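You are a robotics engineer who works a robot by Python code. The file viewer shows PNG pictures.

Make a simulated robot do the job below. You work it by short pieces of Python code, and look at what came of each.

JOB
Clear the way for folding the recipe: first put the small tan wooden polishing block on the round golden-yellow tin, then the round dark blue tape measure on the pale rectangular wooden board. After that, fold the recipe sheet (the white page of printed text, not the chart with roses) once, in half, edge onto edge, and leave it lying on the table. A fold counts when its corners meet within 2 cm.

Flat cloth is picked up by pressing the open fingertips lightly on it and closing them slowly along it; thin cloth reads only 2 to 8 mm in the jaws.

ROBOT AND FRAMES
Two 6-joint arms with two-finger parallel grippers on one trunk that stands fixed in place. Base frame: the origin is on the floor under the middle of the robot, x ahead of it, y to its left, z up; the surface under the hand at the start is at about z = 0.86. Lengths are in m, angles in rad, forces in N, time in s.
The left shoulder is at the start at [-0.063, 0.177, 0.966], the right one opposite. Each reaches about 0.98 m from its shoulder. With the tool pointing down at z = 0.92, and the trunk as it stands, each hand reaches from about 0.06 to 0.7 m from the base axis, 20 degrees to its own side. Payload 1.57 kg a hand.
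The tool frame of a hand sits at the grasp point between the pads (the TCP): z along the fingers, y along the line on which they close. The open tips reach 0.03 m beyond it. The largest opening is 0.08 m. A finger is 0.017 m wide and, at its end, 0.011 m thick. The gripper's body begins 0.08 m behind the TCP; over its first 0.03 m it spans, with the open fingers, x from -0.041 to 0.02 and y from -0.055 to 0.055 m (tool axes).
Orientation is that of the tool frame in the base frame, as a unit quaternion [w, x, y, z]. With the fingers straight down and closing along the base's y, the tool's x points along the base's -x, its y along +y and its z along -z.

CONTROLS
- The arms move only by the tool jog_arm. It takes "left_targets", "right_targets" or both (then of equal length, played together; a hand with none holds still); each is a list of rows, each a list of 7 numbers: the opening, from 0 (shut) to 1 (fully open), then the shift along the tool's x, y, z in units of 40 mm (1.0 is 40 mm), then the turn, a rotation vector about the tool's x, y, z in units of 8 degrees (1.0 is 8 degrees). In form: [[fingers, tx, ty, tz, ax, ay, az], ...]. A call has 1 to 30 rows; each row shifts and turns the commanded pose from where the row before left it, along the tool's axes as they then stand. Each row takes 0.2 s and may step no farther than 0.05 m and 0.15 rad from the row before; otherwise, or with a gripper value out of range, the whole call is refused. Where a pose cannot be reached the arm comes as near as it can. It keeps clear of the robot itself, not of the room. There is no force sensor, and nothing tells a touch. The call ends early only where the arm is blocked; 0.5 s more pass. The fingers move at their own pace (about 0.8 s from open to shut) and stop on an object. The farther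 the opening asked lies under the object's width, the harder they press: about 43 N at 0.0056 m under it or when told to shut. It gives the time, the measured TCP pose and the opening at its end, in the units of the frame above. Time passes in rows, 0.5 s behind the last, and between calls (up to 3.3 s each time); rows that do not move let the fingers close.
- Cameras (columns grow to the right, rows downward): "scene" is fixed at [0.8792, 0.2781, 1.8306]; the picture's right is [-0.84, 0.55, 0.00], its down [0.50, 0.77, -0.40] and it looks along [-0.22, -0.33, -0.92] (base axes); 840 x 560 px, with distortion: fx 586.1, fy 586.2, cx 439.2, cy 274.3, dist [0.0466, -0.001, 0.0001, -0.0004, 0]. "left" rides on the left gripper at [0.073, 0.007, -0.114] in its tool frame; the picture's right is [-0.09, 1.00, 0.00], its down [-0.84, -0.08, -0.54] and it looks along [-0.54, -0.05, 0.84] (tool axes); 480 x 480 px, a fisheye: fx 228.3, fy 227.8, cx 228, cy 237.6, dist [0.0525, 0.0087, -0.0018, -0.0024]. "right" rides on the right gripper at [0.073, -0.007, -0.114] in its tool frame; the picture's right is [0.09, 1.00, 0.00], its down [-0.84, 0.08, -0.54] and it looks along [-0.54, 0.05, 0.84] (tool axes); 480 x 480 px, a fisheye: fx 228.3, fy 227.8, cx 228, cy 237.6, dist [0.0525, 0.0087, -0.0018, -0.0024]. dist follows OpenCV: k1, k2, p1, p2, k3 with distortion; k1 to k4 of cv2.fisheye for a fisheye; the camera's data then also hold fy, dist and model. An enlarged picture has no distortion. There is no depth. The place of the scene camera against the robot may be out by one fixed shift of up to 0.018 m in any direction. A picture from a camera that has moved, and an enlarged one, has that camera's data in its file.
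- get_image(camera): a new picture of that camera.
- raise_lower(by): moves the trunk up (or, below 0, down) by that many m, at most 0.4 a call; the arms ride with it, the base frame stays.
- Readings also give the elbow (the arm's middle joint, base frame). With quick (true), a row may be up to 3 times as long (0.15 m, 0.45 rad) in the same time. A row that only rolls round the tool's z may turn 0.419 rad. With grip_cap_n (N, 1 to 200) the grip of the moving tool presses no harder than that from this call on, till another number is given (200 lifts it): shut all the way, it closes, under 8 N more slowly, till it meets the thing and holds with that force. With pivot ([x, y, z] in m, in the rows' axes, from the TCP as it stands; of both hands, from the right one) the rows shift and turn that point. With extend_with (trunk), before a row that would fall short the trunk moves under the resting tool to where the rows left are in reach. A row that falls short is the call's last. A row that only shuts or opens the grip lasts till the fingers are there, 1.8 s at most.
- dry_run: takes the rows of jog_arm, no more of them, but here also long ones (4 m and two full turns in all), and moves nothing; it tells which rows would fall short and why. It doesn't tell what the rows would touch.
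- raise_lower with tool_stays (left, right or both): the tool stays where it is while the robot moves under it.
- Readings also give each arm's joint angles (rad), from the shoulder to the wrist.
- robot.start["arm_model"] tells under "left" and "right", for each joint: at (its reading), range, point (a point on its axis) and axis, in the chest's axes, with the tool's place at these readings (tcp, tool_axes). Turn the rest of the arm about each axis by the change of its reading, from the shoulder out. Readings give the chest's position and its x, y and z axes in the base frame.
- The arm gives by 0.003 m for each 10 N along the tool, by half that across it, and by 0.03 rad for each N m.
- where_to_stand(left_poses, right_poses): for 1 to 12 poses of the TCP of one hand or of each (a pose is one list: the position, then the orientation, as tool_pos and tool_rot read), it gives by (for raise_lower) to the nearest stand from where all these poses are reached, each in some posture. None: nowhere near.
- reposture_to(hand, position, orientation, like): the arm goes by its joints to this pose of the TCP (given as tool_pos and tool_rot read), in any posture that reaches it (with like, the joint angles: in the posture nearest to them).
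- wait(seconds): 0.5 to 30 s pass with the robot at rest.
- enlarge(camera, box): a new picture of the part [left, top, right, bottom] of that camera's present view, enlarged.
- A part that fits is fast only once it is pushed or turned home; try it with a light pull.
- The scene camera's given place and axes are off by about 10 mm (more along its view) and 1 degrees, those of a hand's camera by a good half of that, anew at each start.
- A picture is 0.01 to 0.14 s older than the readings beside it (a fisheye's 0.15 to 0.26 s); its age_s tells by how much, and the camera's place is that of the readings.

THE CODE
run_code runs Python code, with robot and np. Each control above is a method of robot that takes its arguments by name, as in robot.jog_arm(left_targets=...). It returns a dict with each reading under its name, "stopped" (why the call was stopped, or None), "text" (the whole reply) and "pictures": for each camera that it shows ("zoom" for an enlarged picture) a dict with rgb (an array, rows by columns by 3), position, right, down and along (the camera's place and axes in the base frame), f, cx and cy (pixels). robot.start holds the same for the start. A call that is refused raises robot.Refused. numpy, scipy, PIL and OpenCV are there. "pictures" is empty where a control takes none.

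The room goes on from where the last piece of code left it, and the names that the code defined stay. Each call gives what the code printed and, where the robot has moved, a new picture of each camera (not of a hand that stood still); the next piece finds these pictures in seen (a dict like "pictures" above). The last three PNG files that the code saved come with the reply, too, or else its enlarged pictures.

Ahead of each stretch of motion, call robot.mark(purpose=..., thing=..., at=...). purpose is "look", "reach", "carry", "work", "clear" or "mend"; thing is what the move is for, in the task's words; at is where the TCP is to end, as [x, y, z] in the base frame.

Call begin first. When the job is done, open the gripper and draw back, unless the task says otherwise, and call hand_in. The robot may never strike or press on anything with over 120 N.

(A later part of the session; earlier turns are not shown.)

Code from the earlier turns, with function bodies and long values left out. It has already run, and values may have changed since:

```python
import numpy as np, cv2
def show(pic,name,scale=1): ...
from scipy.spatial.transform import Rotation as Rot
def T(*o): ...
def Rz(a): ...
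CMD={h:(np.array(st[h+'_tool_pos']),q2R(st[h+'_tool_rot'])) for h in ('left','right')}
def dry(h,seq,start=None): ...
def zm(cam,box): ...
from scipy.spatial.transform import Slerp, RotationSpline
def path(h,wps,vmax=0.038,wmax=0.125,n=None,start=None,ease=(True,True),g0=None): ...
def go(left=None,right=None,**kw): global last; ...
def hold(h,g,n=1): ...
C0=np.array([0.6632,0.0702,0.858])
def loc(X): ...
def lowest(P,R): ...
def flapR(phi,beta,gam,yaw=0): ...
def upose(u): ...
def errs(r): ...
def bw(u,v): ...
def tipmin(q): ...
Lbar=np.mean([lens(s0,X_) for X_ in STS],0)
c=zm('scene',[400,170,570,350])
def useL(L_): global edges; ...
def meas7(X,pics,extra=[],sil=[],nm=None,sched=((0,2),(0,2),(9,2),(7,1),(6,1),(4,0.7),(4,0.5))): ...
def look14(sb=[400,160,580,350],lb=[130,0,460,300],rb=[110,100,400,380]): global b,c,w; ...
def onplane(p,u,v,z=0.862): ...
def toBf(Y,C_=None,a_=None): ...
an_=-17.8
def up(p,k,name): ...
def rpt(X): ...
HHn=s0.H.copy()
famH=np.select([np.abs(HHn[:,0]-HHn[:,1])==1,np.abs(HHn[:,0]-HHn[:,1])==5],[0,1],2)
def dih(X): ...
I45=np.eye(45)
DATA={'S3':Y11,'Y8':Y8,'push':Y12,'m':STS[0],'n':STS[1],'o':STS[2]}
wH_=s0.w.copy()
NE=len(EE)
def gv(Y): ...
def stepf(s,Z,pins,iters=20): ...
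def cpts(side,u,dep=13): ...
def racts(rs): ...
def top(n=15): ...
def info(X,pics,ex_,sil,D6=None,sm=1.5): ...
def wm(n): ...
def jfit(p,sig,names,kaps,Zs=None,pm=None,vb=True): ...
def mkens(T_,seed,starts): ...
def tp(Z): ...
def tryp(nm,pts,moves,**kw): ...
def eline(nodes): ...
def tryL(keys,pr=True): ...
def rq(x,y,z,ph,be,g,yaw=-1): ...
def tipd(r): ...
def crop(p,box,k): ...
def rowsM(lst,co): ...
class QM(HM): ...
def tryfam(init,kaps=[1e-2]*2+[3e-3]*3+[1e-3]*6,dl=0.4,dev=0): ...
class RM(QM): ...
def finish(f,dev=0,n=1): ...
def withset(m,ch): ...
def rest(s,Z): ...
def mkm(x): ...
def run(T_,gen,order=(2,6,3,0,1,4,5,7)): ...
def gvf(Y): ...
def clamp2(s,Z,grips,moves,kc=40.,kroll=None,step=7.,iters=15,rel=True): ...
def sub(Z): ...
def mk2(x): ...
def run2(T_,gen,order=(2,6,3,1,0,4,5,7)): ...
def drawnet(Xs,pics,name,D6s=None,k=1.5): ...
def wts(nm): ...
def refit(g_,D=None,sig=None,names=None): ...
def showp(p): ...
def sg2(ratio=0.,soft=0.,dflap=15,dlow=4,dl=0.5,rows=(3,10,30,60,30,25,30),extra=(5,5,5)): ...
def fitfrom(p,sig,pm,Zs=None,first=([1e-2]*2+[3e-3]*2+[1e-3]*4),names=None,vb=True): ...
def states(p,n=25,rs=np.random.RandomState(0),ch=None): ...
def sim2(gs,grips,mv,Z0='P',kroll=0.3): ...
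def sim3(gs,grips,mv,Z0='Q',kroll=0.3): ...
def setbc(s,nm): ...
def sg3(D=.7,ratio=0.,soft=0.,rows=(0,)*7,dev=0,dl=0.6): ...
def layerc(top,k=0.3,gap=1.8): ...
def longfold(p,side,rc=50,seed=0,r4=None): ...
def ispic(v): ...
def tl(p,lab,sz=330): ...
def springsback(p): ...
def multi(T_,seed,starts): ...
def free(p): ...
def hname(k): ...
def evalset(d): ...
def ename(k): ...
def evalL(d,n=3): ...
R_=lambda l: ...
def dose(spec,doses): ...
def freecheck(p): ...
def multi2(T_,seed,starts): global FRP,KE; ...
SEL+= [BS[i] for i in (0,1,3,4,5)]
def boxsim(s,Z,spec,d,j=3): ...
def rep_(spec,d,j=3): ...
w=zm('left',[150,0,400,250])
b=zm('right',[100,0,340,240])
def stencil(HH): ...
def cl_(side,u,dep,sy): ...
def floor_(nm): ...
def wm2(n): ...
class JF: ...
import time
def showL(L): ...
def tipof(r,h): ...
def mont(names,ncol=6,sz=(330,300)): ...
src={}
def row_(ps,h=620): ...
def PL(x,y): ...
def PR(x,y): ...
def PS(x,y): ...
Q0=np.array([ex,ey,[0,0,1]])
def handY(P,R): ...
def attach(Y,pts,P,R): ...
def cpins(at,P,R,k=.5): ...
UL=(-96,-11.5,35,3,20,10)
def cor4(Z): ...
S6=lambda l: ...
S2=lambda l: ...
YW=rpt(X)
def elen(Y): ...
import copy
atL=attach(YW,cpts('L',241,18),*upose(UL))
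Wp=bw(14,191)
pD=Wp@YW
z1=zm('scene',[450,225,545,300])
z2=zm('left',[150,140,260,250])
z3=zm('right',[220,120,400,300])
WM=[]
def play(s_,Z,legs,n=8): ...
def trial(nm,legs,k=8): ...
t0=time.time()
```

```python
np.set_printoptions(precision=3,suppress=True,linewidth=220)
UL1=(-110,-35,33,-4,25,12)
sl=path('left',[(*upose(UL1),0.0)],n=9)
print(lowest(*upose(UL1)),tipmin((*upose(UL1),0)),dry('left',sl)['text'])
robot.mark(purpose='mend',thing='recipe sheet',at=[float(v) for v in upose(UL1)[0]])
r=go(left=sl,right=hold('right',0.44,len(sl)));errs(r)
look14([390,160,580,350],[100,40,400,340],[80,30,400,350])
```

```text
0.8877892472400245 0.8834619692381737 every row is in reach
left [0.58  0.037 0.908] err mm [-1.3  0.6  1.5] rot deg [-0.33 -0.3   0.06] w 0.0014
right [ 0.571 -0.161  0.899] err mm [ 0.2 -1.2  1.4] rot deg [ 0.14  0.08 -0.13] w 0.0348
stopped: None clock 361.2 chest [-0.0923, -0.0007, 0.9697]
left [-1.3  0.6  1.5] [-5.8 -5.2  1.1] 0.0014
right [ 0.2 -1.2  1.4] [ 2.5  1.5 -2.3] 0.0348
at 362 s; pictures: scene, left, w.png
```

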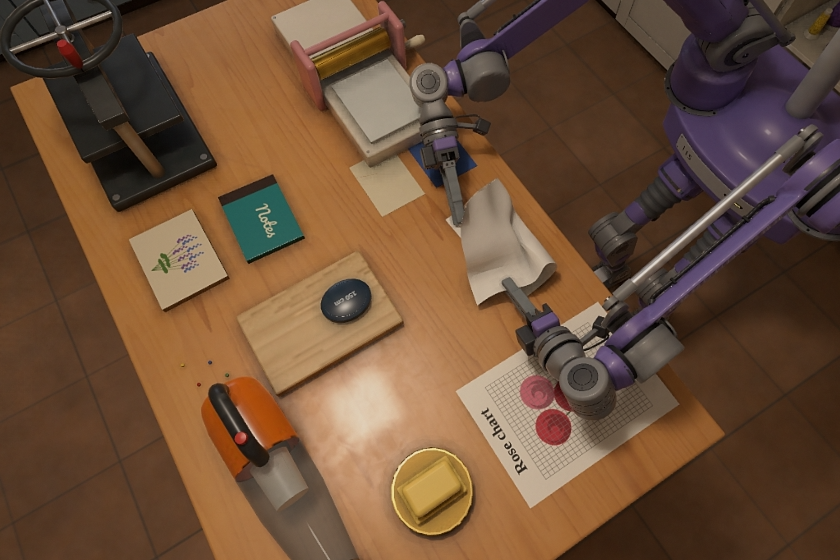

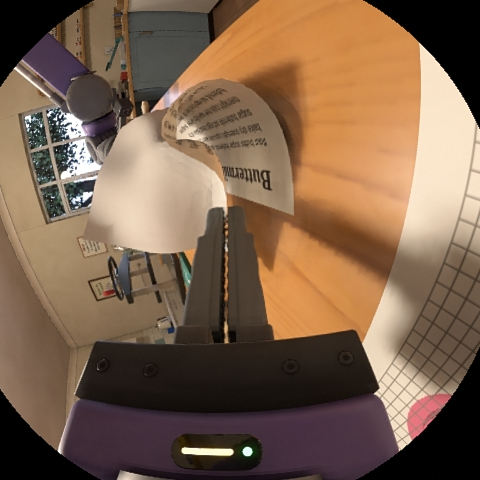

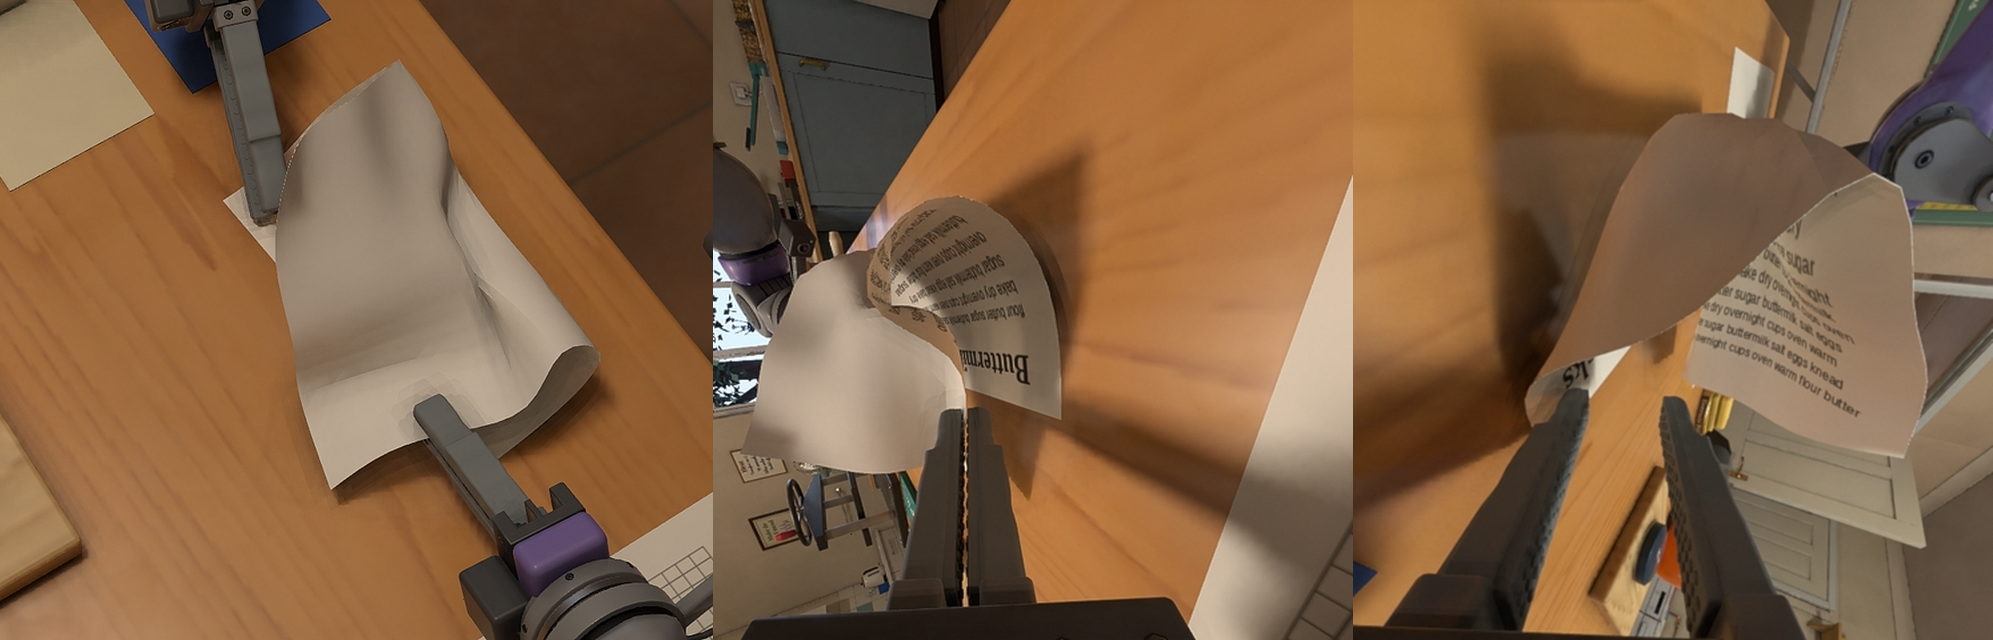

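```python
KW2=(c,b,w)
Cn=onplane(w,*PL(1061,419),0.861);Dn=onplane(c,*PS(222,201),0.861);print(Cn,Dn,loc(Cn),loc(Dn),np.degrees(np.arctan2(*(Dn-Cn)[[0,1]]*[1,-1])))
mv=[i for i,t_ in src.items() if 'go(' in t_ and 'robot.mark' in t_]
k_=[i for i in mv if 'upose' in src[i] or 'flapR' in src[i]];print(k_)
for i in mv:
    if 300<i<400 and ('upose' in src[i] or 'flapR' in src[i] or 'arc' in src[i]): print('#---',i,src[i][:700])
```

```text
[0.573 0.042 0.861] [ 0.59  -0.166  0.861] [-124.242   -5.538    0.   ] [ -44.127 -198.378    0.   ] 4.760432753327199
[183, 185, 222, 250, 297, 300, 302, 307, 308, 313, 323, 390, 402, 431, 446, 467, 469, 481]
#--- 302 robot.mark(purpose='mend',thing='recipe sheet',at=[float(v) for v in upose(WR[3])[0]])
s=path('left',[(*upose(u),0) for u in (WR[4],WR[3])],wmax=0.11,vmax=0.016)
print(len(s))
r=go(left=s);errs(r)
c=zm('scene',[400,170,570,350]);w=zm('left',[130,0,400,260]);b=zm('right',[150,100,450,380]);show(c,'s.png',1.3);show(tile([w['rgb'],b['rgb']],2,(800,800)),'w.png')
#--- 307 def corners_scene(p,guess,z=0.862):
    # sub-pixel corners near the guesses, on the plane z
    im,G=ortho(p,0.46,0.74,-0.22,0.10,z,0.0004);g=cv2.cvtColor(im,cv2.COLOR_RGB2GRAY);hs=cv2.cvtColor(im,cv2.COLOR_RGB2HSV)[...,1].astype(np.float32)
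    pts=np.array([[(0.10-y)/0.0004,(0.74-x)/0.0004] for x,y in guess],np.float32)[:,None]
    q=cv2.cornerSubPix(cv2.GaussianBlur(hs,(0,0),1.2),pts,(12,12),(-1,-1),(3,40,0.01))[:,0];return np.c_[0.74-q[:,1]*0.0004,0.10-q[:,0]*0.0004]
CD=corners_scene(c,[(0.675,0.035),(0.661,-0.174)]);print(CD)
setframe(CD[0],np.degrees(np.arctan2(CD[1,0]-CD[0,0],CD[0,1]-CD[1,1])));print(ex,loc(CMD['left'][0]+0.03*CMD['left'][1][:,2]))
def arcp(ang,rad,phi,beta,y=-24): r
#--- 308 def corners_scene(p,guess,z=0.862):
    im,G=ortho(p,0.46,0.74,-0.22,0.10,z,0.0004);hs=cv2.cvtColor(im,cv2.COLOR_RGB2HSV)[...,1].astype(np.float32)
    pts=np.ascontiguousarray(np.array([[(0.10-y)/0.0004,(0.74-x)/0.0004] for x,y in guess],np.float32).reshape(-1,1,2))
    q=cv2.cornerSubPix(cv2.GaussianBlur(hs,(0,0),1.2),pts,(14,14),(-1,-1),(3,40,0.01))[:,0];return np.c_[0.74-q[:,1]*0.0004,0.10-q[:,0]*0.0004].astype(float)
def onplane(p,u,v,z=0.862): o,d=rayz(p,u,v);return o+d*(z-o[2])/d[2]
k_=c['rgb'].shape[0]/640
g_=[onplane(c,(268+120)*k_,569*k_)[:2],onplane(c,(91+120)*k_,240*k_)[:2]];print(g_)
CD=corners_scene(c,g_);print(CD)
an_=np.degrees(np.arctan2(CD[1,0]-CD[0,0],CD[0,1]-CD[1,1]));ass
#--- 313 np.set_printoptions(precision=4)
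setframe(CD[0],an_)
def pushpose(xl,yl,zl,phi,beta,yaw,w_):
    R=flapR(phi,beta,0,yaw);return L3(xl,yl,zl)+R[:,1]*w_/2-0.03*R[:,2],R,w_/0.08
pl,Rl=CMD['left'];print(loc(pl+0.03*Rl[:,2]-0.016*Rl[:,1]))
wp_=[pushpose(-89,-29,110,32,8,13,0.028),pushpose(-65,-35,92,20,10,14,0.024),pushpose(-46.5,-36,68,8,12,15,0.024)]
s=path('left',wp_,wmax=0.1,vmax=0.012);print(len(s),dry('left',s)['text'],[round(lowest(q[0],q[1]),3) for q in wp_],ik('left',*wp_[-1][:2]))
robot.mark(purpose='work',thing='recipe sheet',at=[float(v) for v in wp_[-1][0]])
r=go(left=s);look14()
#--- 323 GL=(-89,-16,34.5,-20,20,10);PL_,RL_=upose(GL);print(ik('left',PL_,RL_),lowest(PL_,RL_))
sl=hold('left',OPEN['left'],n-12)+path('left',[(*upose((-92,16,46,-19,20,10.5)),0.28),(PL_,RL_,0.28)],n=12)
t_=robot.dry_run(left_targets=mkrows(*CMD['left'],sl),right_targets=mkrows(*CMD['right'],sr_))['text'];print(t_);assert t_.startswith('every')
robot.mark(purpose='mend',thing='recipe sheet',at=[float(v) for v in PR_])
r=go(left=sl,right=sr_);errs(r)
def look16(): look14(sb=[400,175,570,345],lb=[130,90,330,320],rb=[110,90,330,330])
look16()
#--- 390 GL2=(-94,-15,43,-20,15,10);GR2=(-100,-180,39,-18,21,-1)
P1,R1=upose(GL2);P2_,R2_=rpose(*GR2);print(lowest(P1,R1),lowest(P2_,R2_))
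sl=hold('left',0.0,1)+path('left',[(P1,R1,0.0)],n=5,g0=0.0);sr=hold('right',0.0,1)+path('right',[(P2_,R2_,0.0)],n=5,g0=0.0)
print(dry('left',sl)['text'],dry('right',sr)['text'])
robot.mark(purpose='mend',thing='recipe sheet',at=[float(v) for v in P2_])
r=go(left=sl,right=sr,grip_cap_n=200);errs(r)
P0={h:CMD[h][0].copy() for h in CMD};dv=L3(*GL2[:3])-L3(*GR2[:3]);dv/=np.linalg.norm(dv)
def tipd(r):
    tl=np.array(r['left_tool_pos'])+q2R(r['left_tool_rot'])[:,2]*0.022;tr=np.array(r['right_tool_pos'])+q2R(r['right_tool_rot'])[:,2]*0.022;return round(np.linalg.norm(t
at 362 s; pictures: none, as the robot has not moved
```

```python
np.set_printoptions(precision=0,suppress=True,linewidth=220)
def upN(u,Cb,ang,gam=8.5):
    """u=(x,y,z,phi,beta,yaw) in a frame at Cb with base angle ang"""
    a_=np.radians(ang);e1=np.array([np.cos(a_),np.sin(a_),0]);e2=np.array([-np.sin(a_),np.cos(a_),0])
    R=flapR(u[3],u[4],gam,u[5]+ang-an_);return np.array([Cb[0],Cb[1],0.861])+(u[0]*e1+u[1]*e2+u[2]*np.array([0,0,1.]))/1000-0.03*R[:,2],R
def play2(s_,Z,start,legs,n=8,at=None):
    (P0,R0),p0=start;out=[]
    for PR1,p1 in legs:
        if PR1 is not None: sl_=Slerp([0,1],Rot.from_matrix([R0,PR1[1]]))
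        for a_ in np.linspace(0,1,n+1)[1:]:
            pl=[]
            if PR1 is not None: pl+=cpins(at or atL,P0+a_*(PR1[0]-P0),sl_(a_).as_matrix(),k=2)
            if p1 is not None: pl+=[(Wp,p0+a_*(p1-p0),[2,2,2])]
            Z=stepf(s_,Z,pl,iters=25)
        if PR1 is not None: P0,R0=PR1
        if p1 is not None: p0=p1
        out.append(Z)
    return out
W2=[(t[3],play(t[3],t[4],[(UL1,pD)])) for t in WM];W2k=[(s_,Z) for s_,Z in W2 if Z[44,2]>90];print(len(W2k),[cor4(Z) for s_,Z in W2k][:3])
AN=3.;dP=np.array([0.035,0,0]);Db=Dn+dP;Cb=Db[:2]+0.209*np.array([-np.sin(np.radians(AN)),np.cos(np.radians(AN))]);print(Cb*1000)
pD2=pD+Q0@dP*1000
WU=[(-120,-16,95,35,8,0),(-150,-16,120,80,0,0),(-115,-16,105,35,6,0),(-75,-16,70,5,12,0),(-48,-16,38,-12,18,0)]
legs=[(upN(WU[0],Cb-dP[:2]*.7,AN),pD*.7+pD2*.3)]+[(upN(u,Cb,AN),pD2) for u in WU[1:]]+[(None,pD2),(None,None)]
def toN(Z): return ((Z@Q0+np.r_[C0[:2]*1000,0])-np.r_[Cb*1000,0])@Rz(AN)
for s_,Z in W2k[:3]+W2[:2]:
    o=play2(s_,Z,(upose(UL1),pD),legs);print('--',s_.soft,s_.k[0])
    for k_ in (0,1,2,4,6): print('  ',k_,cor4(toN(o[k_])))
```

```text
4 ['C[-81.   4.  11.] D[ -49. -201.    2.] B[-46. -23.  42.] A[ -93. -204.  106.]', 'C[-78.   5.   4.] D[ -49. -202.    2.] B[-46. -24.  40.] A[-106. -188.  124.]', 'C[-78.   4.   7.] D[ -49. -202.    2.] B[-46. -24.  41.] A[ -99. -203.  109.]']
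[615.  43.]
-- 0.1 20.0
   0 C[ 10. -15.  62.] D[ -30. -208.   -1.] B[-88.  10. 118.] A[ -55. -182.   57.]
   1 C[12.  0.  6.] D[  -4. -208.   -1.] B[-120.   26.  147.] A[ -10. -112.   36.]
   2 C[ 35. -12.  47.] D[  -5. -209.   -1.] B[-58.   9. 127.] A[ -27. -185.   62.]
   4 C[15. -0.  1.] D[  -3. -209.    1.] B[11.  2. 18.] A[  -1. -204.   17.]
   6 C[16. -1.  5.] D[  -3. -208.    5.] B[ 1.  9. 16.] A[  -2. -197.    7.]
-- 0.1 3.0
   0 C[-19.  -2.   0.] D[ -30. -207.   -0.] B[-123.    3.  154.] A[-240. -147.  128.]
   1 C[ 33. -27.   1.] D[ -14. -211.   -2.] B[-172.    4.  177.] A[-243. -113.   88.]
   2 C[ 40. -31.   0.] D[ -15. -212.    2.] B[-111.   18.  153.] A[-233.  -73.   82.]
   4 C[4. 1. 6.] D[  -2. -207.    2.] B[16. -4. 48.] A[ -53. -158.  144.]
   6 C[4. 1. 1.] D[  -3. -202.   27.] B[-20.   8.  71.] A[-146. -109.  150.]
-- 0.1 3.0
   0 C[-14.  -8.   1.] D[ -32. -208.    0.] B[-133.    8.  152.] A[-250. -127.  122.]
   1 C[ 25. -15.   1.] D[  -9. -212.   -0.] B[-176.   20.  158.] A[-270. -108.   47.]
   2 C[ 31. -17.   1.] D[ -10. -212.   -1.] B[-114.   32.  124.] A[-241.  -76.   41.]
   4 C[ 74. -97.   1.] D[ -15. -213.   -2.] B[-14.  31.  41.] A[-196.   -3.    2.]
   6 C[131. -67.   1.] D[ -20. -212.    1.] B[-68. 140.   9.] A[-218.   -0.    3.]
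-- 1.4819263324946303 20.0
   0 C[-16.   1.   1.] D[ -27. -207.    3.] B[-88.   3. 126.] A[ -96. -203.  125.]
   1 C[9. 0. 1.] D[  -2. -208.    2.] B[-150.   -4.  186.] A[-224. -191.  152.]
   2 C[17. -1.  2.] D[  -3. -209.    3.] B[-59.  -1. 138.] A[ -75. -207.  127.]
   4 C[16. -1.  1.] D[  -3. -208.    3.] B[12. -1. 19.] A[  -1. -204.   24.]
   6 C[16. -1.  4.] D[  -4. -208.   12.] B[14.  0. 18.] A[   2. -205.   20.]
-- 1.2117368499821113 20.0
   0 C[-17.   2.   1.] D[ -27. -207.    1.] B[-92.   3. 132.] A[-107. -204.  136.]
   1 C[10.  1.  1.] D[  -3. -208.    2.] B[-149.   -3.  185.] A[-220. -194.  155.]
   2 C[16. -0.  1.] D[  -3. -209.    1.] B[-63.  -1. 143.] A[ -86. -207.  140.]
   4 C[13.  0.  1.] D[  -3. -208.    1.] B[10.  2. 18.] A[   3. -204.   21.]
   6 C[13. -0.  1.] D[  -3. -208.    1.] B[ 6.  6. 14.] A[   4. -201.   20.]
at 362 s; pictures: none, as the robot has not moved
```

```python
np.set_printoptions(precision=3,suppress=True,linewidth=220)
Cb0=Cb-dP[:2]
tg=[upN((-85,-18,70,12,15,0),Cb0,AN),upN((-120,-16,102,40,6,0),Cb0,AN)]
sl=path('left',[(*q,0.0) for q in tg],vmax=0.016,wmax=0.1)
print(len(sl),min(lowest(*q[:2]) for q in sl),dry('left',sl)['text'],loc(CMD['left'][0]+0.03*CMD['left'][1][:,2]),[loc(q[0]+0.03*q[1][:,2]) for q in tg])
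robot.mark(purpose='mend',thing='recipe sheet',at=[float(v) for v in tg[-1][0]])
r=go(left=sl,right=hold('right',0.44,len(sl)));errs(r)
look14([390,160,600,350],[60,40,400,340],[80,30,440,350])
```

```text
14 0.889083548596772 every row is in reach [-110.  -35.   33.] [array([-191.412,  -50.011,   70.   ]), array([-224.842,  -60.57 ,  102.   ])]
left [0.453 0.051 0.962] err mm [-0.5  1.1 -0.1] rot deg [-0.22 -0.04  0.07] w 0.0014
right [ 0.571 -0.16   0.899] err mm [ 0.1 -0.9  1.4] rot deg [ 0.05  0.1  -0.14] w 0.0345
stopped: None clock 364.8 chest [-0.0923, -0.0007, 0.9697]
left [-0.5  1.1 -0.1] [-3.9 -0.6  1.3] 0.0014
right [ 0.1 -0.9  1.4] [ 0.8  1.7 -2.4] 0.0345
at 365 s; pictures: scene, left, w.png
```

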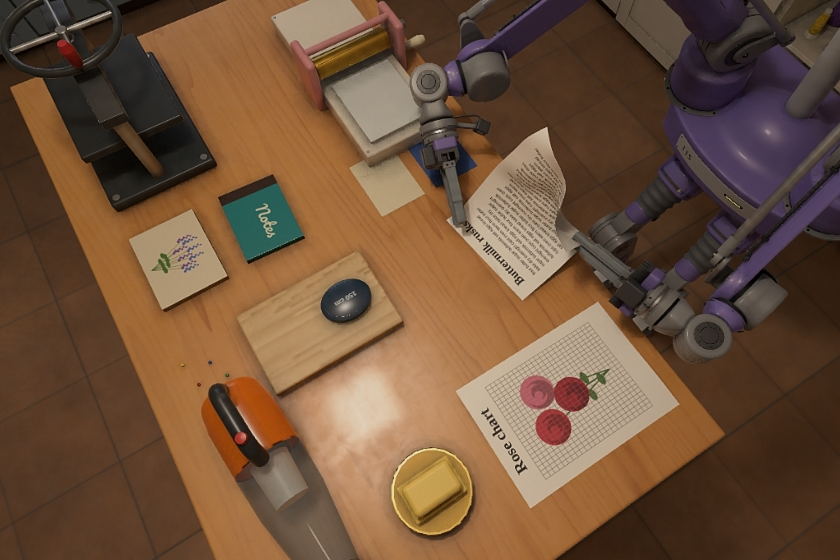

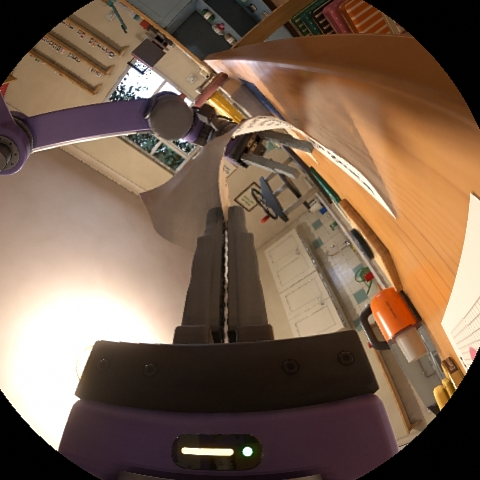

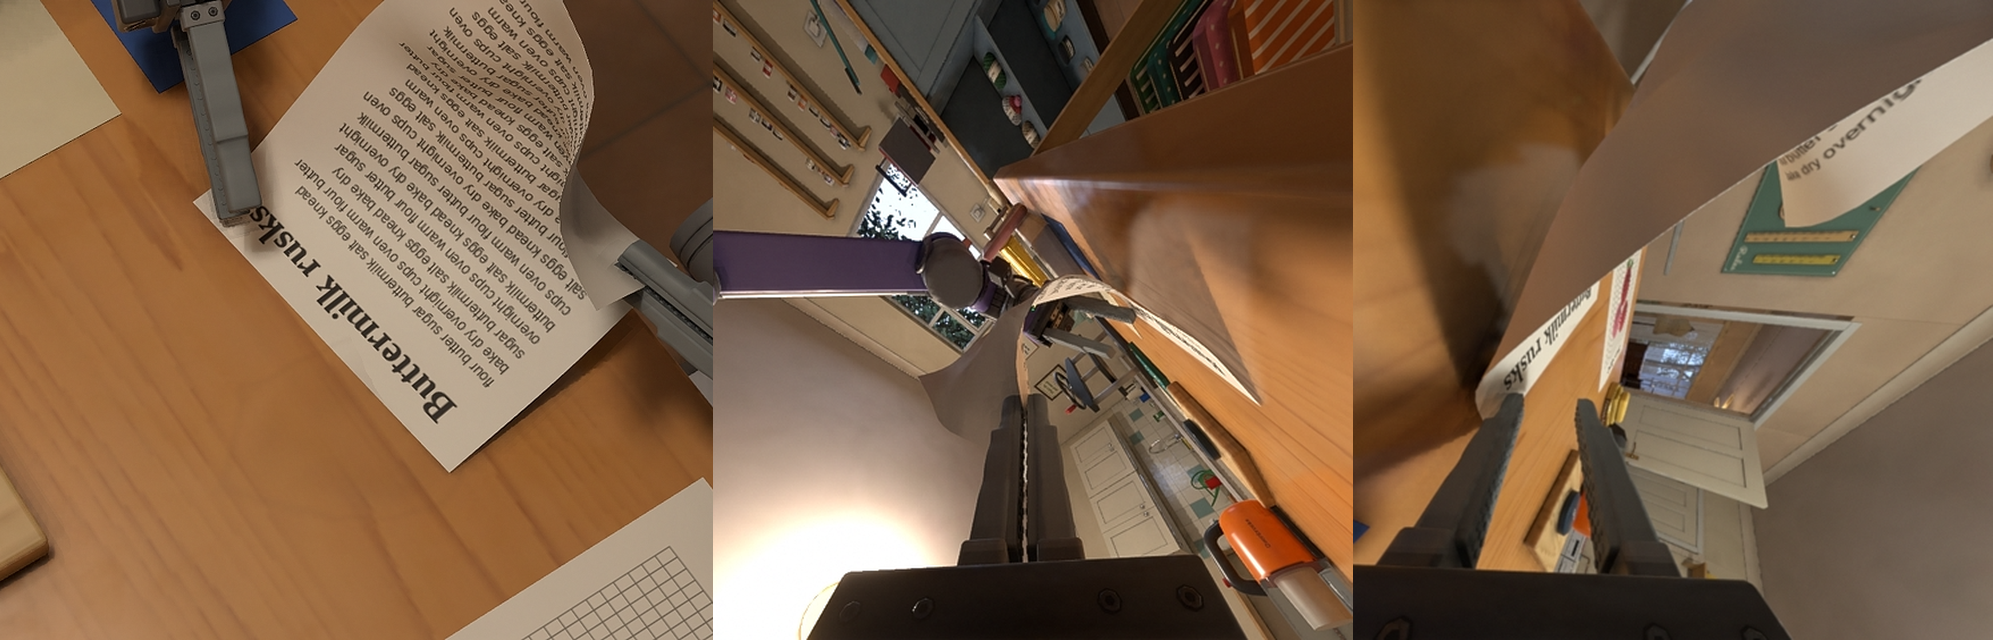

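```python
c=zm('scene',[430,110,630,310]);w=zm('left',[120,80,420,300]);b=zm('right',[110,0,480,300])
print(c['rgb'].shape,w['rgb'].shape,b['rgb'].shape)
up(c,1.6,'c.png');up(w,2,'l.png');up(b,2,'r.png')
```

```text
(564, 840, 3) (480, 480, 3) (480, 480, 3)
at 365 s; pictures: c.png, l.png, r.png
```

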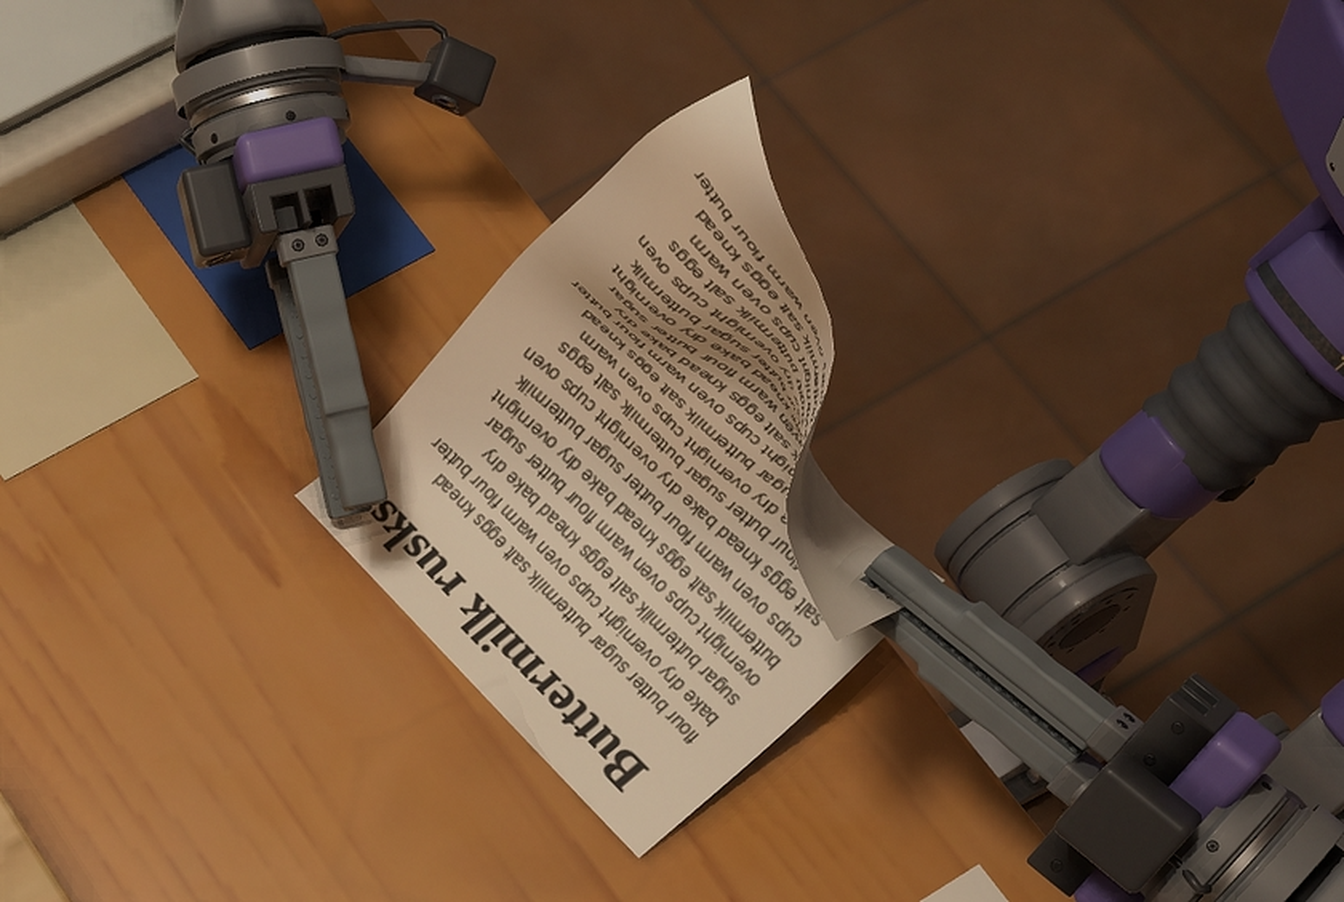

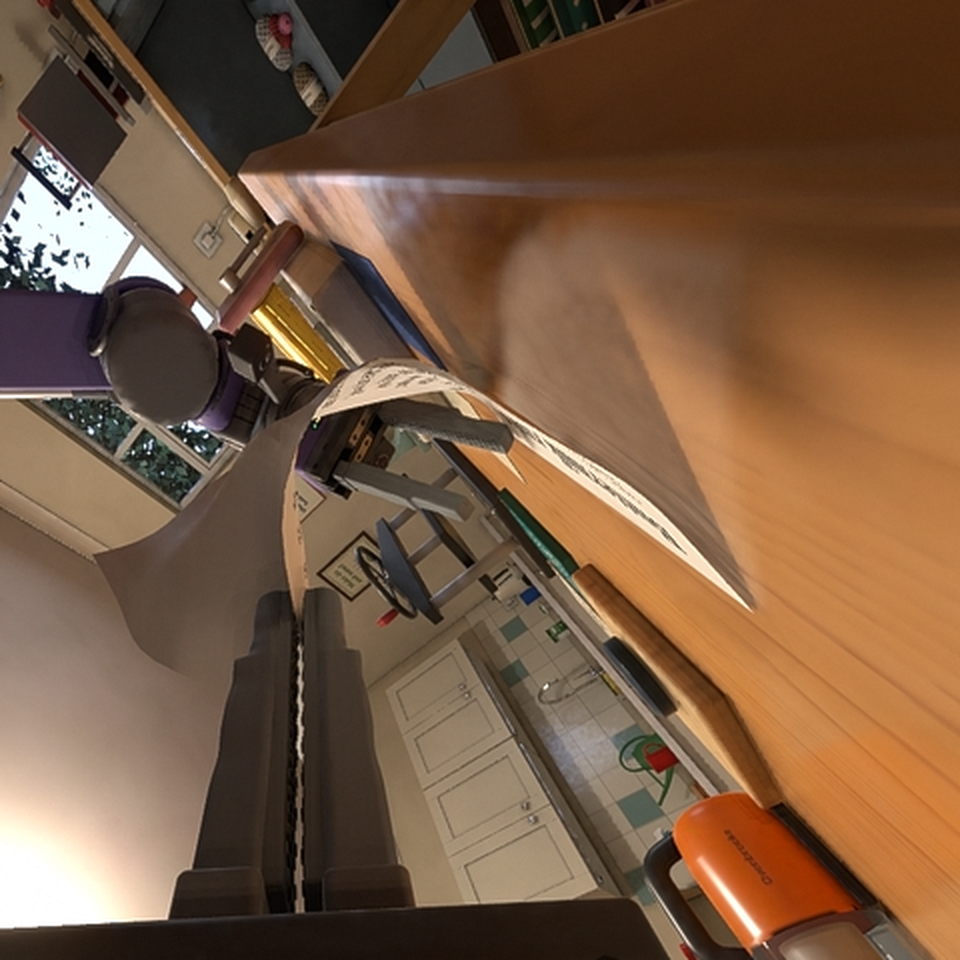

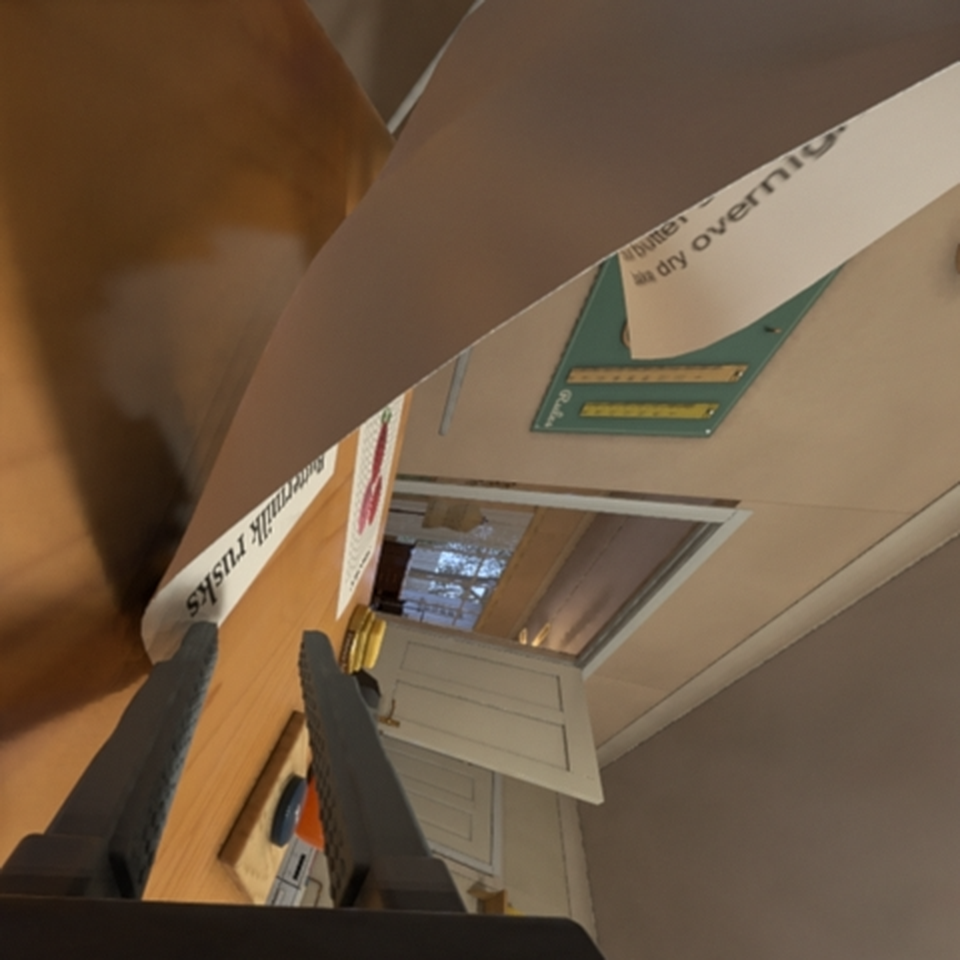

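```python
np.set_printoptions(precision=0,suppress=True,linewidth=220)
KX=(c,b,w)
for nm,o in [('A',[(c,*S6([(748,77)])[0]),(w,*S2([(94,556)])[0])]),('B',[(c,*S6([(837,639)])[0]),(b,*S2([(631,357)])[0])]),('C',[(c,*S6([(639,857)])[0]),(w,*S2([(752,610)])[0])])]:
    X_=T(*o);print(nm,loc(X_[0]).round(0),X_[1:]);globals()['p'+nm+'_']=loc(X_[0])
PRX=tg[-1]
# start from a model run
cands=[]
for s_,Z in W2:
    Z=play2(s_,Z,(upose(UL1),pD),[(tg[0],pD),(tg[1],pD)])[-1];e_=np.linalg.norm(Z[44]-pA_),np.linalg.norm(Z[40]-pB_),np.linalg.norm(Z[0]-pC_);cands.append((sum(e_),s_,Z));print(round(s_.soft,1),s_.k[0],cor4(Z),np.array(e_))
cands.sort(key=lambda t:t[0]);_,s_,Z=cands[0]
for i in range(3): Z=stepf(s_,Z,cpins(atL,*PRX,k=2)+[(Wp,pD,[2,2,2]),(I45[44],pA_,[.3]*3),(I45[40],pB_,[.3]*3),(I45[0],pC_,[.3]*3)],iters=40)
ex_=[(0,np.array([[297,0],[0,210.],[0,0],[297,210]]),S6([(837,639),(295,495),(639,857),(748,77)]),3),
(1,np.array([[297,0.]]),S2([(631,357)]),2),
(2,np.array([[0,0.],[297,210]]),S2([(752,610),(94,556)]),1.5)]
sil=[(1,'R',S2([(141,630),(150,598),(200,555),(300,472),(400,398),(500,328),(600,265),(700,203),(800,148),(900,92)]),1.),
(1,'N',S2([(680,355),(740,330),(800,288),(880,232),(940,190)]),1.),(1,'L',S2([(625,300),(619,260)]),1.),
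(2,'L',S2([(700,540),(640,487),(570,448),(500,405),(460,386),(400,395),(350,405),(314,417),(299,450),(295,500),(300,550)]),1.),
(2,'N',S2([(115,595),(135,642),(170,670)]),1.),
(0,'N',S6([(757,115),(772,175),(800,250),(828,310),(834,350),(825,400),(800,460),(788,510),(793,550),(815,600)]),1.5),
(0,'L',S6([(700,800),(780,730),(850,670),(880,643),(870,622)]),1.5),
(0,'R',S6([(390,410),(440,350),(505,270),(570,208),(645,135),(700,104)]),1.5),
(0,'F',S6([(340,543),(400,610),(500,712),(580,795)]),1.5)]
useL(Lbar); X,D6,M=meas7(toBf(Z),[c,b,w],ex_,sil,sched=((0,2),(0,1),(9,1),(9,1),(7,1),(6,1),(4,.6),(4,.4))); useL(None); YX=rpt(X);print(D6.round(1))
np.set_printoptions(precision=1,suppress=True,linewidth=220);showL(elen(YX))
drawnet(X,[c,b,w],'w.png',D6)
```

```text
A [-208. -205.  211.] ([0.0007, 0.0007],)
B [-190.  -21.  140.] ([0.0014, 0.0014],)
C [-135.  -10.   -0.] ([0.0007, 0.0007],)
1.5 20.0 C[-107.    1.    1.] D[ -47. -199.    3.] B[-181.  -27.  139.] A[-122. -224.  134.] [117.  11.  31.]
1.2 20.0 C[-108.    1.    1.] D[ -47. -199.    1.] B[-185.  -28.  143.] A[-132. -229.  145.] [103.   9.  30.]
1.2 60.0 C[-102.    2.    1.] D[ -47. -199.    2.] B[-185.  -31.  145.] A[-141. -234.  140.] [102.  12.  35.]
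0.1 20.0 C[-103.    2.    1.] D[ -47. -199.    0.] B[-181.  -25.  137.] A[-113. -221.  120.] [132.  10.  35.]
0.1 60.0 C[-116.   -1.    4.] D[ -47. -198.    0.] B[-211.  -37.  162.] A[-198. -238.  171.] [53. 34. 22.]
0.1 60.0 C[-115.   -1.    1.] D[ -47. -198.    1.] B[-211.  -37.  163.] A[-220. -242.  167.] [59. 34. 23.]
0.1 20.0 C[-116.   -1.    1.] D[ -47. -198.    1.] B[-208.  -36.  162.] A[-214. -243.  167.] [59. 32. 22.]
0.1 20.0 C[-81.  -4.  55.] D[ -49. -200.   -1.] B[-182.  -19.  129.] A[ -80. -187.   65.] [195.  14.  77.]
0.1 3.0 C[-106.   -5.    0.] D[ -50. -201.   -1.] B[-214.  -40.  163.] A[-273. -216.  123.] [110.  37.  30.]
0.1 3.0 C[-97. -10.   1.] D[ -52. -203.   -0.] B[-225.  -39.  161.] A[-289. -198.  115.] [126.  44.  39.]
0.1 3.0 C[-68. -27.   1.] D[ -58. -206.   -0.] B[-235.  -34.  157.] A[-300. -155.  110.] [146.  49.  69.]
[195, 14, 1] [ 4.  1.  0.  0.  0.  0.  0.  1.  1. 13.  0.  2.  3.  0.  1.  8.  0.  0.  3.]
[[  1.   1.   1.   1.   1.]
 [  4.   4.   2.   2.   3.]
 [ 13.  12.  12.  14.  28.]
 [ 24.  27.  29.  39.  57.]
 [ 43.  48.  63.  70.  88.]
 [ 74.  83.  88. 104. 121.]
 [ 92.  97. 121. 138. 155.]
 [122. 128. 154. 170. 189.]
 [144. 160. 184. 204. 213.]]
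[[-135.  -10.    1.  -90. -103.    1.  -46. -198.    1.]
 [-168.  -27.    4. -124. -119.    2.  -80. -214.    3.]
 [-200.  -41.   13. -156. -135.   12. -103. -223.   28.]
 [-232.  -56.   24. -186. -149.   29. -124. -228.   57.]
 [-259.  -67.   43. -197. -148.   63. -144. -233.   88.]
 [-263.  -65.   74. -221. -155.   88. -159. -227.  121.]
 [-235.  -48.   92. -222. -137.  121. -173. -222.  155.]
 [-216.  -35.  122. -221. -121.  154. -181. -210.  189.]
 [-190.  -21.  144. -215. -104.  184. -208. -205.  213.]]
 v1[10 10 15 17] v2[ 6  9  7 -3] v3[ 7  8 32 -1] v4[51  9 -9 44] v5[ 69 112   3  -4] v6[-31  30  34  34] v7[20 21  4 -5] other 75
B-C [-55. -11. 143.] 153.7 A-D [-162.   -7.  212.] 267.0
[[ 0.  0. -0.  0. -0. -0.]
 [-2. -3. -1. -1. -1.  2.]
 [ 0. -1. -2. -1.  2.  0.]]
diag dir {np.int64(-1)}
0 lat [-0.5 -0.6 -0.9 -0. ] | lon [-0.  -0.2 -0.1  0.7  0.3] | dia [-1.1 -0.5 -0.7 -0.3]
1 lat [-2.  -0.1 -1.   0.5] | lon [-0.6 -0.3 -0.1 -0.8 -1.6] | dia [-1.  -0.3 -1.2 -0.8]
2 lat [-1.1 -0.2 -0.9  0.9] | lon [-0.7 -0.3  0.2 -0.3 -0.9] | dia [-0.6 -0.1 -0.5 -0.5]
3 lat [-0.7 -0.  -0.2 -0. ] | lon [-2.  -0.6 -0.8  0.7 -0.5] | dia [-0.9 -0.9 -0.8 -0.4]
4 lat [0.9 0.9 0.5 0.4] | lon [-5.4 -0.8 -2.5  0.3 -0.4] | dia [-1.6 -1.1 -1.7  0.2]
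5 lat [-2.4 -2.1 -1.2 -0.3] | lon [ 0.4 -0.5  0.1  1.1  0.1] | dia [-1.6 -2.1 -1.1 -0.6]
6 lat [-2.2 -2.1 -1.7  0.5] | lon [ 0.1  0.  -0.2 -0.5 -0.5] | dia [-0.6 -3.4  0.3  0.5]
7 lat [-0.5 -0.4  0.6 -0.3] | lon [ 0.1  0.2 -1.2 -0.1 -0.2] | dia [-0.3  0.5 -0.1 -0.2]
8 lat [-1.   0.4  0.7  1.4] | lon  | dia
at 365 s; pictures: none, as the robot has not moved
```

```python
for s_,Z in SEL: print(round(s_.soft,2),[round(float(np.median(s_.kh[famH==f])),1) for f in range(3)],'th0 rms %.0f max %.0f'%(np.degrees(np.sqrt((s_.th0**2).mean())),np.degrees(np.abs(s_.th0).max())),'dL',np.abs(s_.L[:NE]-Lbar).max().round(1),s_.k[0],s_.k[NE:].max(),s_.m[[0,1,6]].round(4)*45)
print([np.unique(wH_[famH==f].round(2)) for f in range(3)],[HHn[famH==f][0] for f in range(3)])
print(list(DATA.keys()));print(src[485][1500:4200])
```

```text
1.13 [9.8, 4.4, 28.5] th0 rms 17 max 60 dL 1.3 40.0 0.0 [1. 1. 1.]
1.0 [7.7, 3.8, 11.5] th0 rms 19 max 85 dL 0.7 15.0 0.0 [1. 1. 1.]
1.0 [11.4, 5.7, 17.1] th0 rms 20 max 79 dL 1.0 40.0 0.0 [1. 1. 1.]
1.0 [9.2, 4.6, 13.7] th0 rms 20 max 73 dL 0.8 40.0 0.0 [1. 1. 1.]
1.0 [7.7, 3.8, 11.5] th0 rms 21 max 92 dL 1.0 15.0 0.0 [1. 1. 1.]
1.48 [8.0, 5.2, 20.6] th0 rms 18 max 77 dL 1.6 15.0 0.0 [1. 1. 1.]
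1.06 [8.8, 4.3, 25.3] th0 rms 18 max 70 dL 1.9 40.0 0.0 [1. 1. 1.]
1.0 [7.4, 3.7, 11.1] th0 rms 19 max 72 dL 0.9 40.0 0.0 [1. 1. 1.]
0.1 [5.4, 6.0, 25.0] th0 rms 15 max 45 dL 0.8 40.0 0.0 [1. 1. 1.]
1.0 [10.5, 5.2, 15.7] th0 rms 20 max 106 dL 0.8 15.0 0.0 [1. 1. 1.]
1.31 [6.4, 2.9, 17.4] th0 rms 19 max 66 dL 0.5 40.0 0.0 [1. 1. 1.]
1.21 [9.8, 4.7, 33.1] th0 rms 16 max 56 dL 1.1 40.0 0.0 [1. 1. 1.]
1.0 [8.9, 4.4, 13.3] th0 rms 20 max 76 dL 1.0 40.0 0.0 [1. 1. 1.]
1.28 [7.7, 23.0, 18.1] th0 rms 22 max 83 dL 1.8 15.0 0.0 [1. 1. 1.]
0.1 [4.3, 3.3, 12.8] th0 rms 21 max 73 dL 1.1 15.0 0.0 [1. 1. 1.]
1.0 [9.1, 4.6, 13.7] th0 rms 19 max 84 dL 0.9 15.0 0.0 [1. 1. 1.]
0.1 [5.3, 3.6, 23.9] th0 rms 15 max 52 dL 0.9 15.0 0.0 [1. 1. 1.]
0.1 [5.5, 1.4, 22.9] th0 rms 15 max 60 dL 0.6 15.0 0.0 [1. 1. 1.]
[array([1.4]), array([0.7]), array([2.1])] [array([ 5,  6,  1, 10]), array([6, 1, 5, 2]), array([5, 1, 0, 6])]
['S3', 'Y8', 'push', 'm', 'n', 'o', 'pr', 'S3b', 'K', 'O', 'P', 'Q', 'R', 'P2', 'U', 'V']
ss JF:
    def __init__(s,names,D=6.,L=None,sigL=0.6,ratio=0.,ke=300.,mass='u'):
        s.names=names;s.X={n:DATA[n].copy() for n in names};s.T={n:np.zeros(NE) for n in names};s.th=np.r_[np.log(D),0,0,(Lbar if L is None else L)];s.th0=np.r_[np.log(6),0,0,Lbar];s.sig=np.r_[1,ratio+1e-4,ratio+1e-4,np.ones(NE)*sigL];s.ke=ke;s.lam=1.;s.W={n:wm2(n) for n in names}
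        m=np.ones((9,5))
        if mass=='a': m[[0,-1]]*=.5;m[:,[0,-1]]*=.5
        s.m=m.ravel()/m.sum();s.sf=0.05;s.sl=0.3;s.wz=0.5;s.rew()
    def fl(s,n,X):
        a=(floor_(n)-X[:,2])/s.wz;return 0.05*np.logaddexp(0,a),0.05/s.wz/(1+np.exp(np.clip(-a,-50,50)))
    def rew(s):
        s.Cw={}
        for n in s.names:
            N=np.minimum(s.fl(n,s.X[n])[0],.15);v=np.full((45,3),s.sf**2);v[:,:2]+=(0.5*N[:,None])**2;C=np.diag(v.ravel())
            for W,sg_ in FREEF[n]: C=C+np.kron(np.outer(W,W),np.diag(np.square(sg_)))
            s.Cw[n]=np.linalg.inv(np.linalg.cholesky(C))
    def bend(s,th,X):
        Qs=[np.exp(th[0]+a)*Q for a,Q in zip((0,th[1],th[2]),QFam)];Q=sum(Qs);return Q@X,np.kron(Q,np.eye(3)),np.c_[(Q@X).ravel(),(Qs[1]@X).ravel(),(Qs[2]@X).ravel()]
    def res(s,n,X,T,th,jac=False):
        d=Binc@X;l=np.linalg.norm(d,axis=1);u=d/l[:,None];N,dN=s.fl(n,X);Gb,Hb,Gp=s.bend(th,X);g=Gb+Binc.T@(T[:,None]*u);g[:,2]+=s.m-N;npar=len(th)-NE
        W,r0=s.W[n];r=[W@(X-DATA[n]).ravel()+r0,(l-th[npar:]-T/s.ke)/s.sl,s.Cw[n]@g.ravel(),(X-DATA[n]).ravel()/25,T/(2. if n not in'KQRU' else 60)]
        if not jac: return r
        A=(Binc[:,:,None]*u[:,None,:]).reshape(NE,135);P=(T/l)[:,None,None]*(np.eye(3)-u[:,:,None]*u[:,None,:]);P=np.concatenate([np.concatenate([P,-P],2),np.concatenate([-P,P],2)],1)
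        H=Hb+np.bincount(PAh[:NE*36],P.ravel(),135*135).reshape(135,135);H[np.arange(2,135,3),np.arange(2,135,3)]+=dN
        o=np.cumsum([0]+[len(a) for a in r]);J=np.zeros((o[-1],243+len(th)));J[:o[1],:135]=W;J[o[1]:o[2],:135]=A/s.sl;J[o[1]:o[2],135:243]=-np.eye(NE)/s.ke/s.sl;J[o[1]:o[2],243+npar:]=-np.eye(NE)/s.sl
        J[o[2]:o[3],:243+npar]=s.Cw[n]@np.hstack([H,A.T,Gp]);J[o[3]:o[4],:135]=np.eye(135)/25;J[o[4]:,135:243]=np.eye(NE)/(2. if n not in'KQRU' else 60);return r,J
    def cost(s,X,T,th): return np.array([[a@a for a in s.res(n,X[n],T[n],th)] for n in s.names]),(((th-s.th0)/s.sig)**2).sum()
    def step(s):
        Hs={};c0=(((s.th-s.th0)/s.sig)**2).sum()
        for n in s.names: r,J=s.res(n,s.X[n],s.T[n],s.th,True);r=np.concatenate(r);Hs[n]=(J.T@J,J.T@r);c0+=r@r
        for tr in range(8):
            S_=np.diag(1/s.sig**2*(1+s.lam));gs=(s.th-s.th0)/s.sig**2;F={}
            for n in s.names:
                H,g=Hs[n];Cf=cho_factor(H[:243,:243]+s.lam*np.diag(np.r_[np.ones(135)*.3,
at 365 s; pictures: none, as the robot has not moved
```

```python
np.set_printoptions(precision=0,suppress=True,linewidth=220)
DATA['W']=YW;DATA['X']=YX
def hname(h):
    a_,b_=sorted(h[:2]);i,j=divmod(a_,5);i2,j2=divmod(b_,5)
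    return ('lat',i,j) if i==i2 else ('lon',i,j) if j==j2 else ('dia',i,min(j,j2))
HN={hname(h):k for k,h in enumerate(HHn)}
def hing(Y,kind,i,j): return np.degrees(dih(Y)[0][HN[(kind,i,j)]])
for nm,Y in DATA.items():
    print('%5s'%nm,'earA %4.0f earC %4.0f'%(hing(Y,'dia',7,3),hing(Y,'dia',0,0)),'v7',np.array([hing(Y,'lat',7,j) for j in range(4)]),'d7',np.array([hing(Y,'dia',7,j) for j in range(3)]),'l7',np.array([hing(Y,'lon',7,j) for j in (1,2,3)]),'v4',np.array([hing(Y,'lat',4,j) for j in range(4)]))
def showH(Y):
    for i in range(9): print(i,'lat',np.array([hing(Y,'lat',i,j) for j in range(4)]) if 0<i<8 else '','lon',np.array([hing(Y,'lon',i,j) for j in (1,2,3)]) if i<8 else '','dia',np.array([hing(Y,'dia',i,j) for j in range(4)]) if i<8 else '')
showH(YX)
```

```text
S3 earA  -21 earC    0 v7 [ 13.  20.  -5. -12.] d7 [-31.  -7.   4.] l7 [-19.  45. -16.] v4 [104.  97. 110.  98.]
   Y8 earA  -27 earC    4 v7 [ 3. 25. 11. -2.] d7 [-11. -14.  -1.] l7 [-30.  40.  -2.] v4 [114. 113. 122. 129.]
 push earA  -17 earC   -3 v7 [  8.  20.  -9. -21.] d7 [-17. -10.   4.] l7 [-22.  50. -26.] v4 [127. 121. 133. 136.]
    m earA   -8 earC    4 v7 [ 5. 20. 19. 10.] d7 [-6. -6. -8.] l7 [-15.  29.   8.] v4 [13.  2.  8. 15.]
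    n earA   -7 earC    2 v7 [-9. 20. 18.  7.] d7 [12. -1. -9.] l7 [-24.  21.   7.] v4 [ 7.  3. 10. 12.]
    o earA    7 earC    1 v7 [-12.  17.  16.   8.] d7 [13. -3. -8.] l7 [-28.  29.   6.] v4 [11.  3.  8. 15.]
   pr earA  -31 earC    2 v7 [  9.  21.   7. -13.] d7 [-25.  -9.  -2.] l7 [-27.  42.   0.] v4 [ 163.  163.  179. -177.]
  S3b earA  -19 earC  -10 v7 [ 13.  16.  -3. -15.] d7 [-25.  -7.  -2.] l7 [-23.  48. -16.] v4 [112. 105. 117. 120.]
    K earA   -6 earC   -2 v7 [-20.  20. -10. -24.] d7 [19. -7.  6.] l7 [-35.  48. -44.] v4 [82. 87. 74. 66.]
    O earA  -14 earC    9 v7 [ -5.  19.  -1. -22.] d7 [  7.  -1. -10.] l7 [-32.  40. -17.] v4 [83. 75. 86. 93.]
    P earA  -42 earC   -1 v7 [24. 15. 16.  6.] d7 [-41.  -3.  13.] l7 [-12.  35.   0.] v4 [ 98.  88.  99. 113.]
    Q earA  -69 earC   -7 v7 [86. 41. 41. 31.] d7 [-47.  12.   3.] l7 [24. -2.  0.] v4 [73. 62. 75. 87.]
    R earA  -67 earC    1 v7 [89. 46. 40. 25.] d7 [-45.   9.  -7.] l7 [18. -1.  4.] v4 [104.  93. 107. 116.]
   P2 earA  -16 earC    1 v7 [ 17.  18.  -2. -19.] d7 [-26.  -6.  -2.] l7 [-19.  40.  -9.] v4 [ 99.  90. 101. 114.]
    U earA  -70 earC   -6 v7 [-13.  16. -22.  32.] d7 [ 77. -68.  67.] l7 [-9.  1. -6.] v4 [86. 79. 88. 95.]
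    V earA  -59 earC   -2 v7 [ 8. 28.  2. 22.] d7 [-14. -12.  34.] l7 [-50.  40. -15.] v4 [25. -5. 11. 20.]
    W earA  -50 earC   -7 v7 [28. 33. 16. 19.] d7 [-39. -18. -13.] l7 [-85.  41.  15.] v4 [ 119.  147. -156.   92.]
    X earA  -36 earC    2 v7 [20. 21.  4. -5.] d7 [-29. -16. -38.] l7 [-40.  71.   2.] v4 [51.  9. -9. 44.]
0 lat  lon [-1.  2.  0.] dia [ 2. -4. -0.  2.]
1 lat [10. 10. 15. 17.] lon [-1. -1. -2.] dia [-3.  5.  5. 31.]
2 lat [ 6.  9.  7. -3.] lon [-3.  1.  3.] dia [ 9.  1. 20. 15.]
3 lat [ 7.  8. 32. -1.] lon [ -4. -15.  25.] dia [  2.  49. -25.   4.]
4 lat [51.  9. -9. 44.] lon [ 25.  -3. -10.] dia [ -3. -45.  66. -33.]
5 lat [ 69. 112.   3.  -4.] lon [ 1. 62. -5.] dia [  8. -75. -41.   7.]
6 lat [-31.  30.  34.  34.] lon [-38.  57.  -4.] dia [ -5. -32.   7. -27.]
7 lat [20. 21.  4. -5.] lon [-40.  71.   2.] dia [-29. -16. -38. -36.]
8 lat  lon  dia
at 365 s; pictures: none, as the robot has not moved
```

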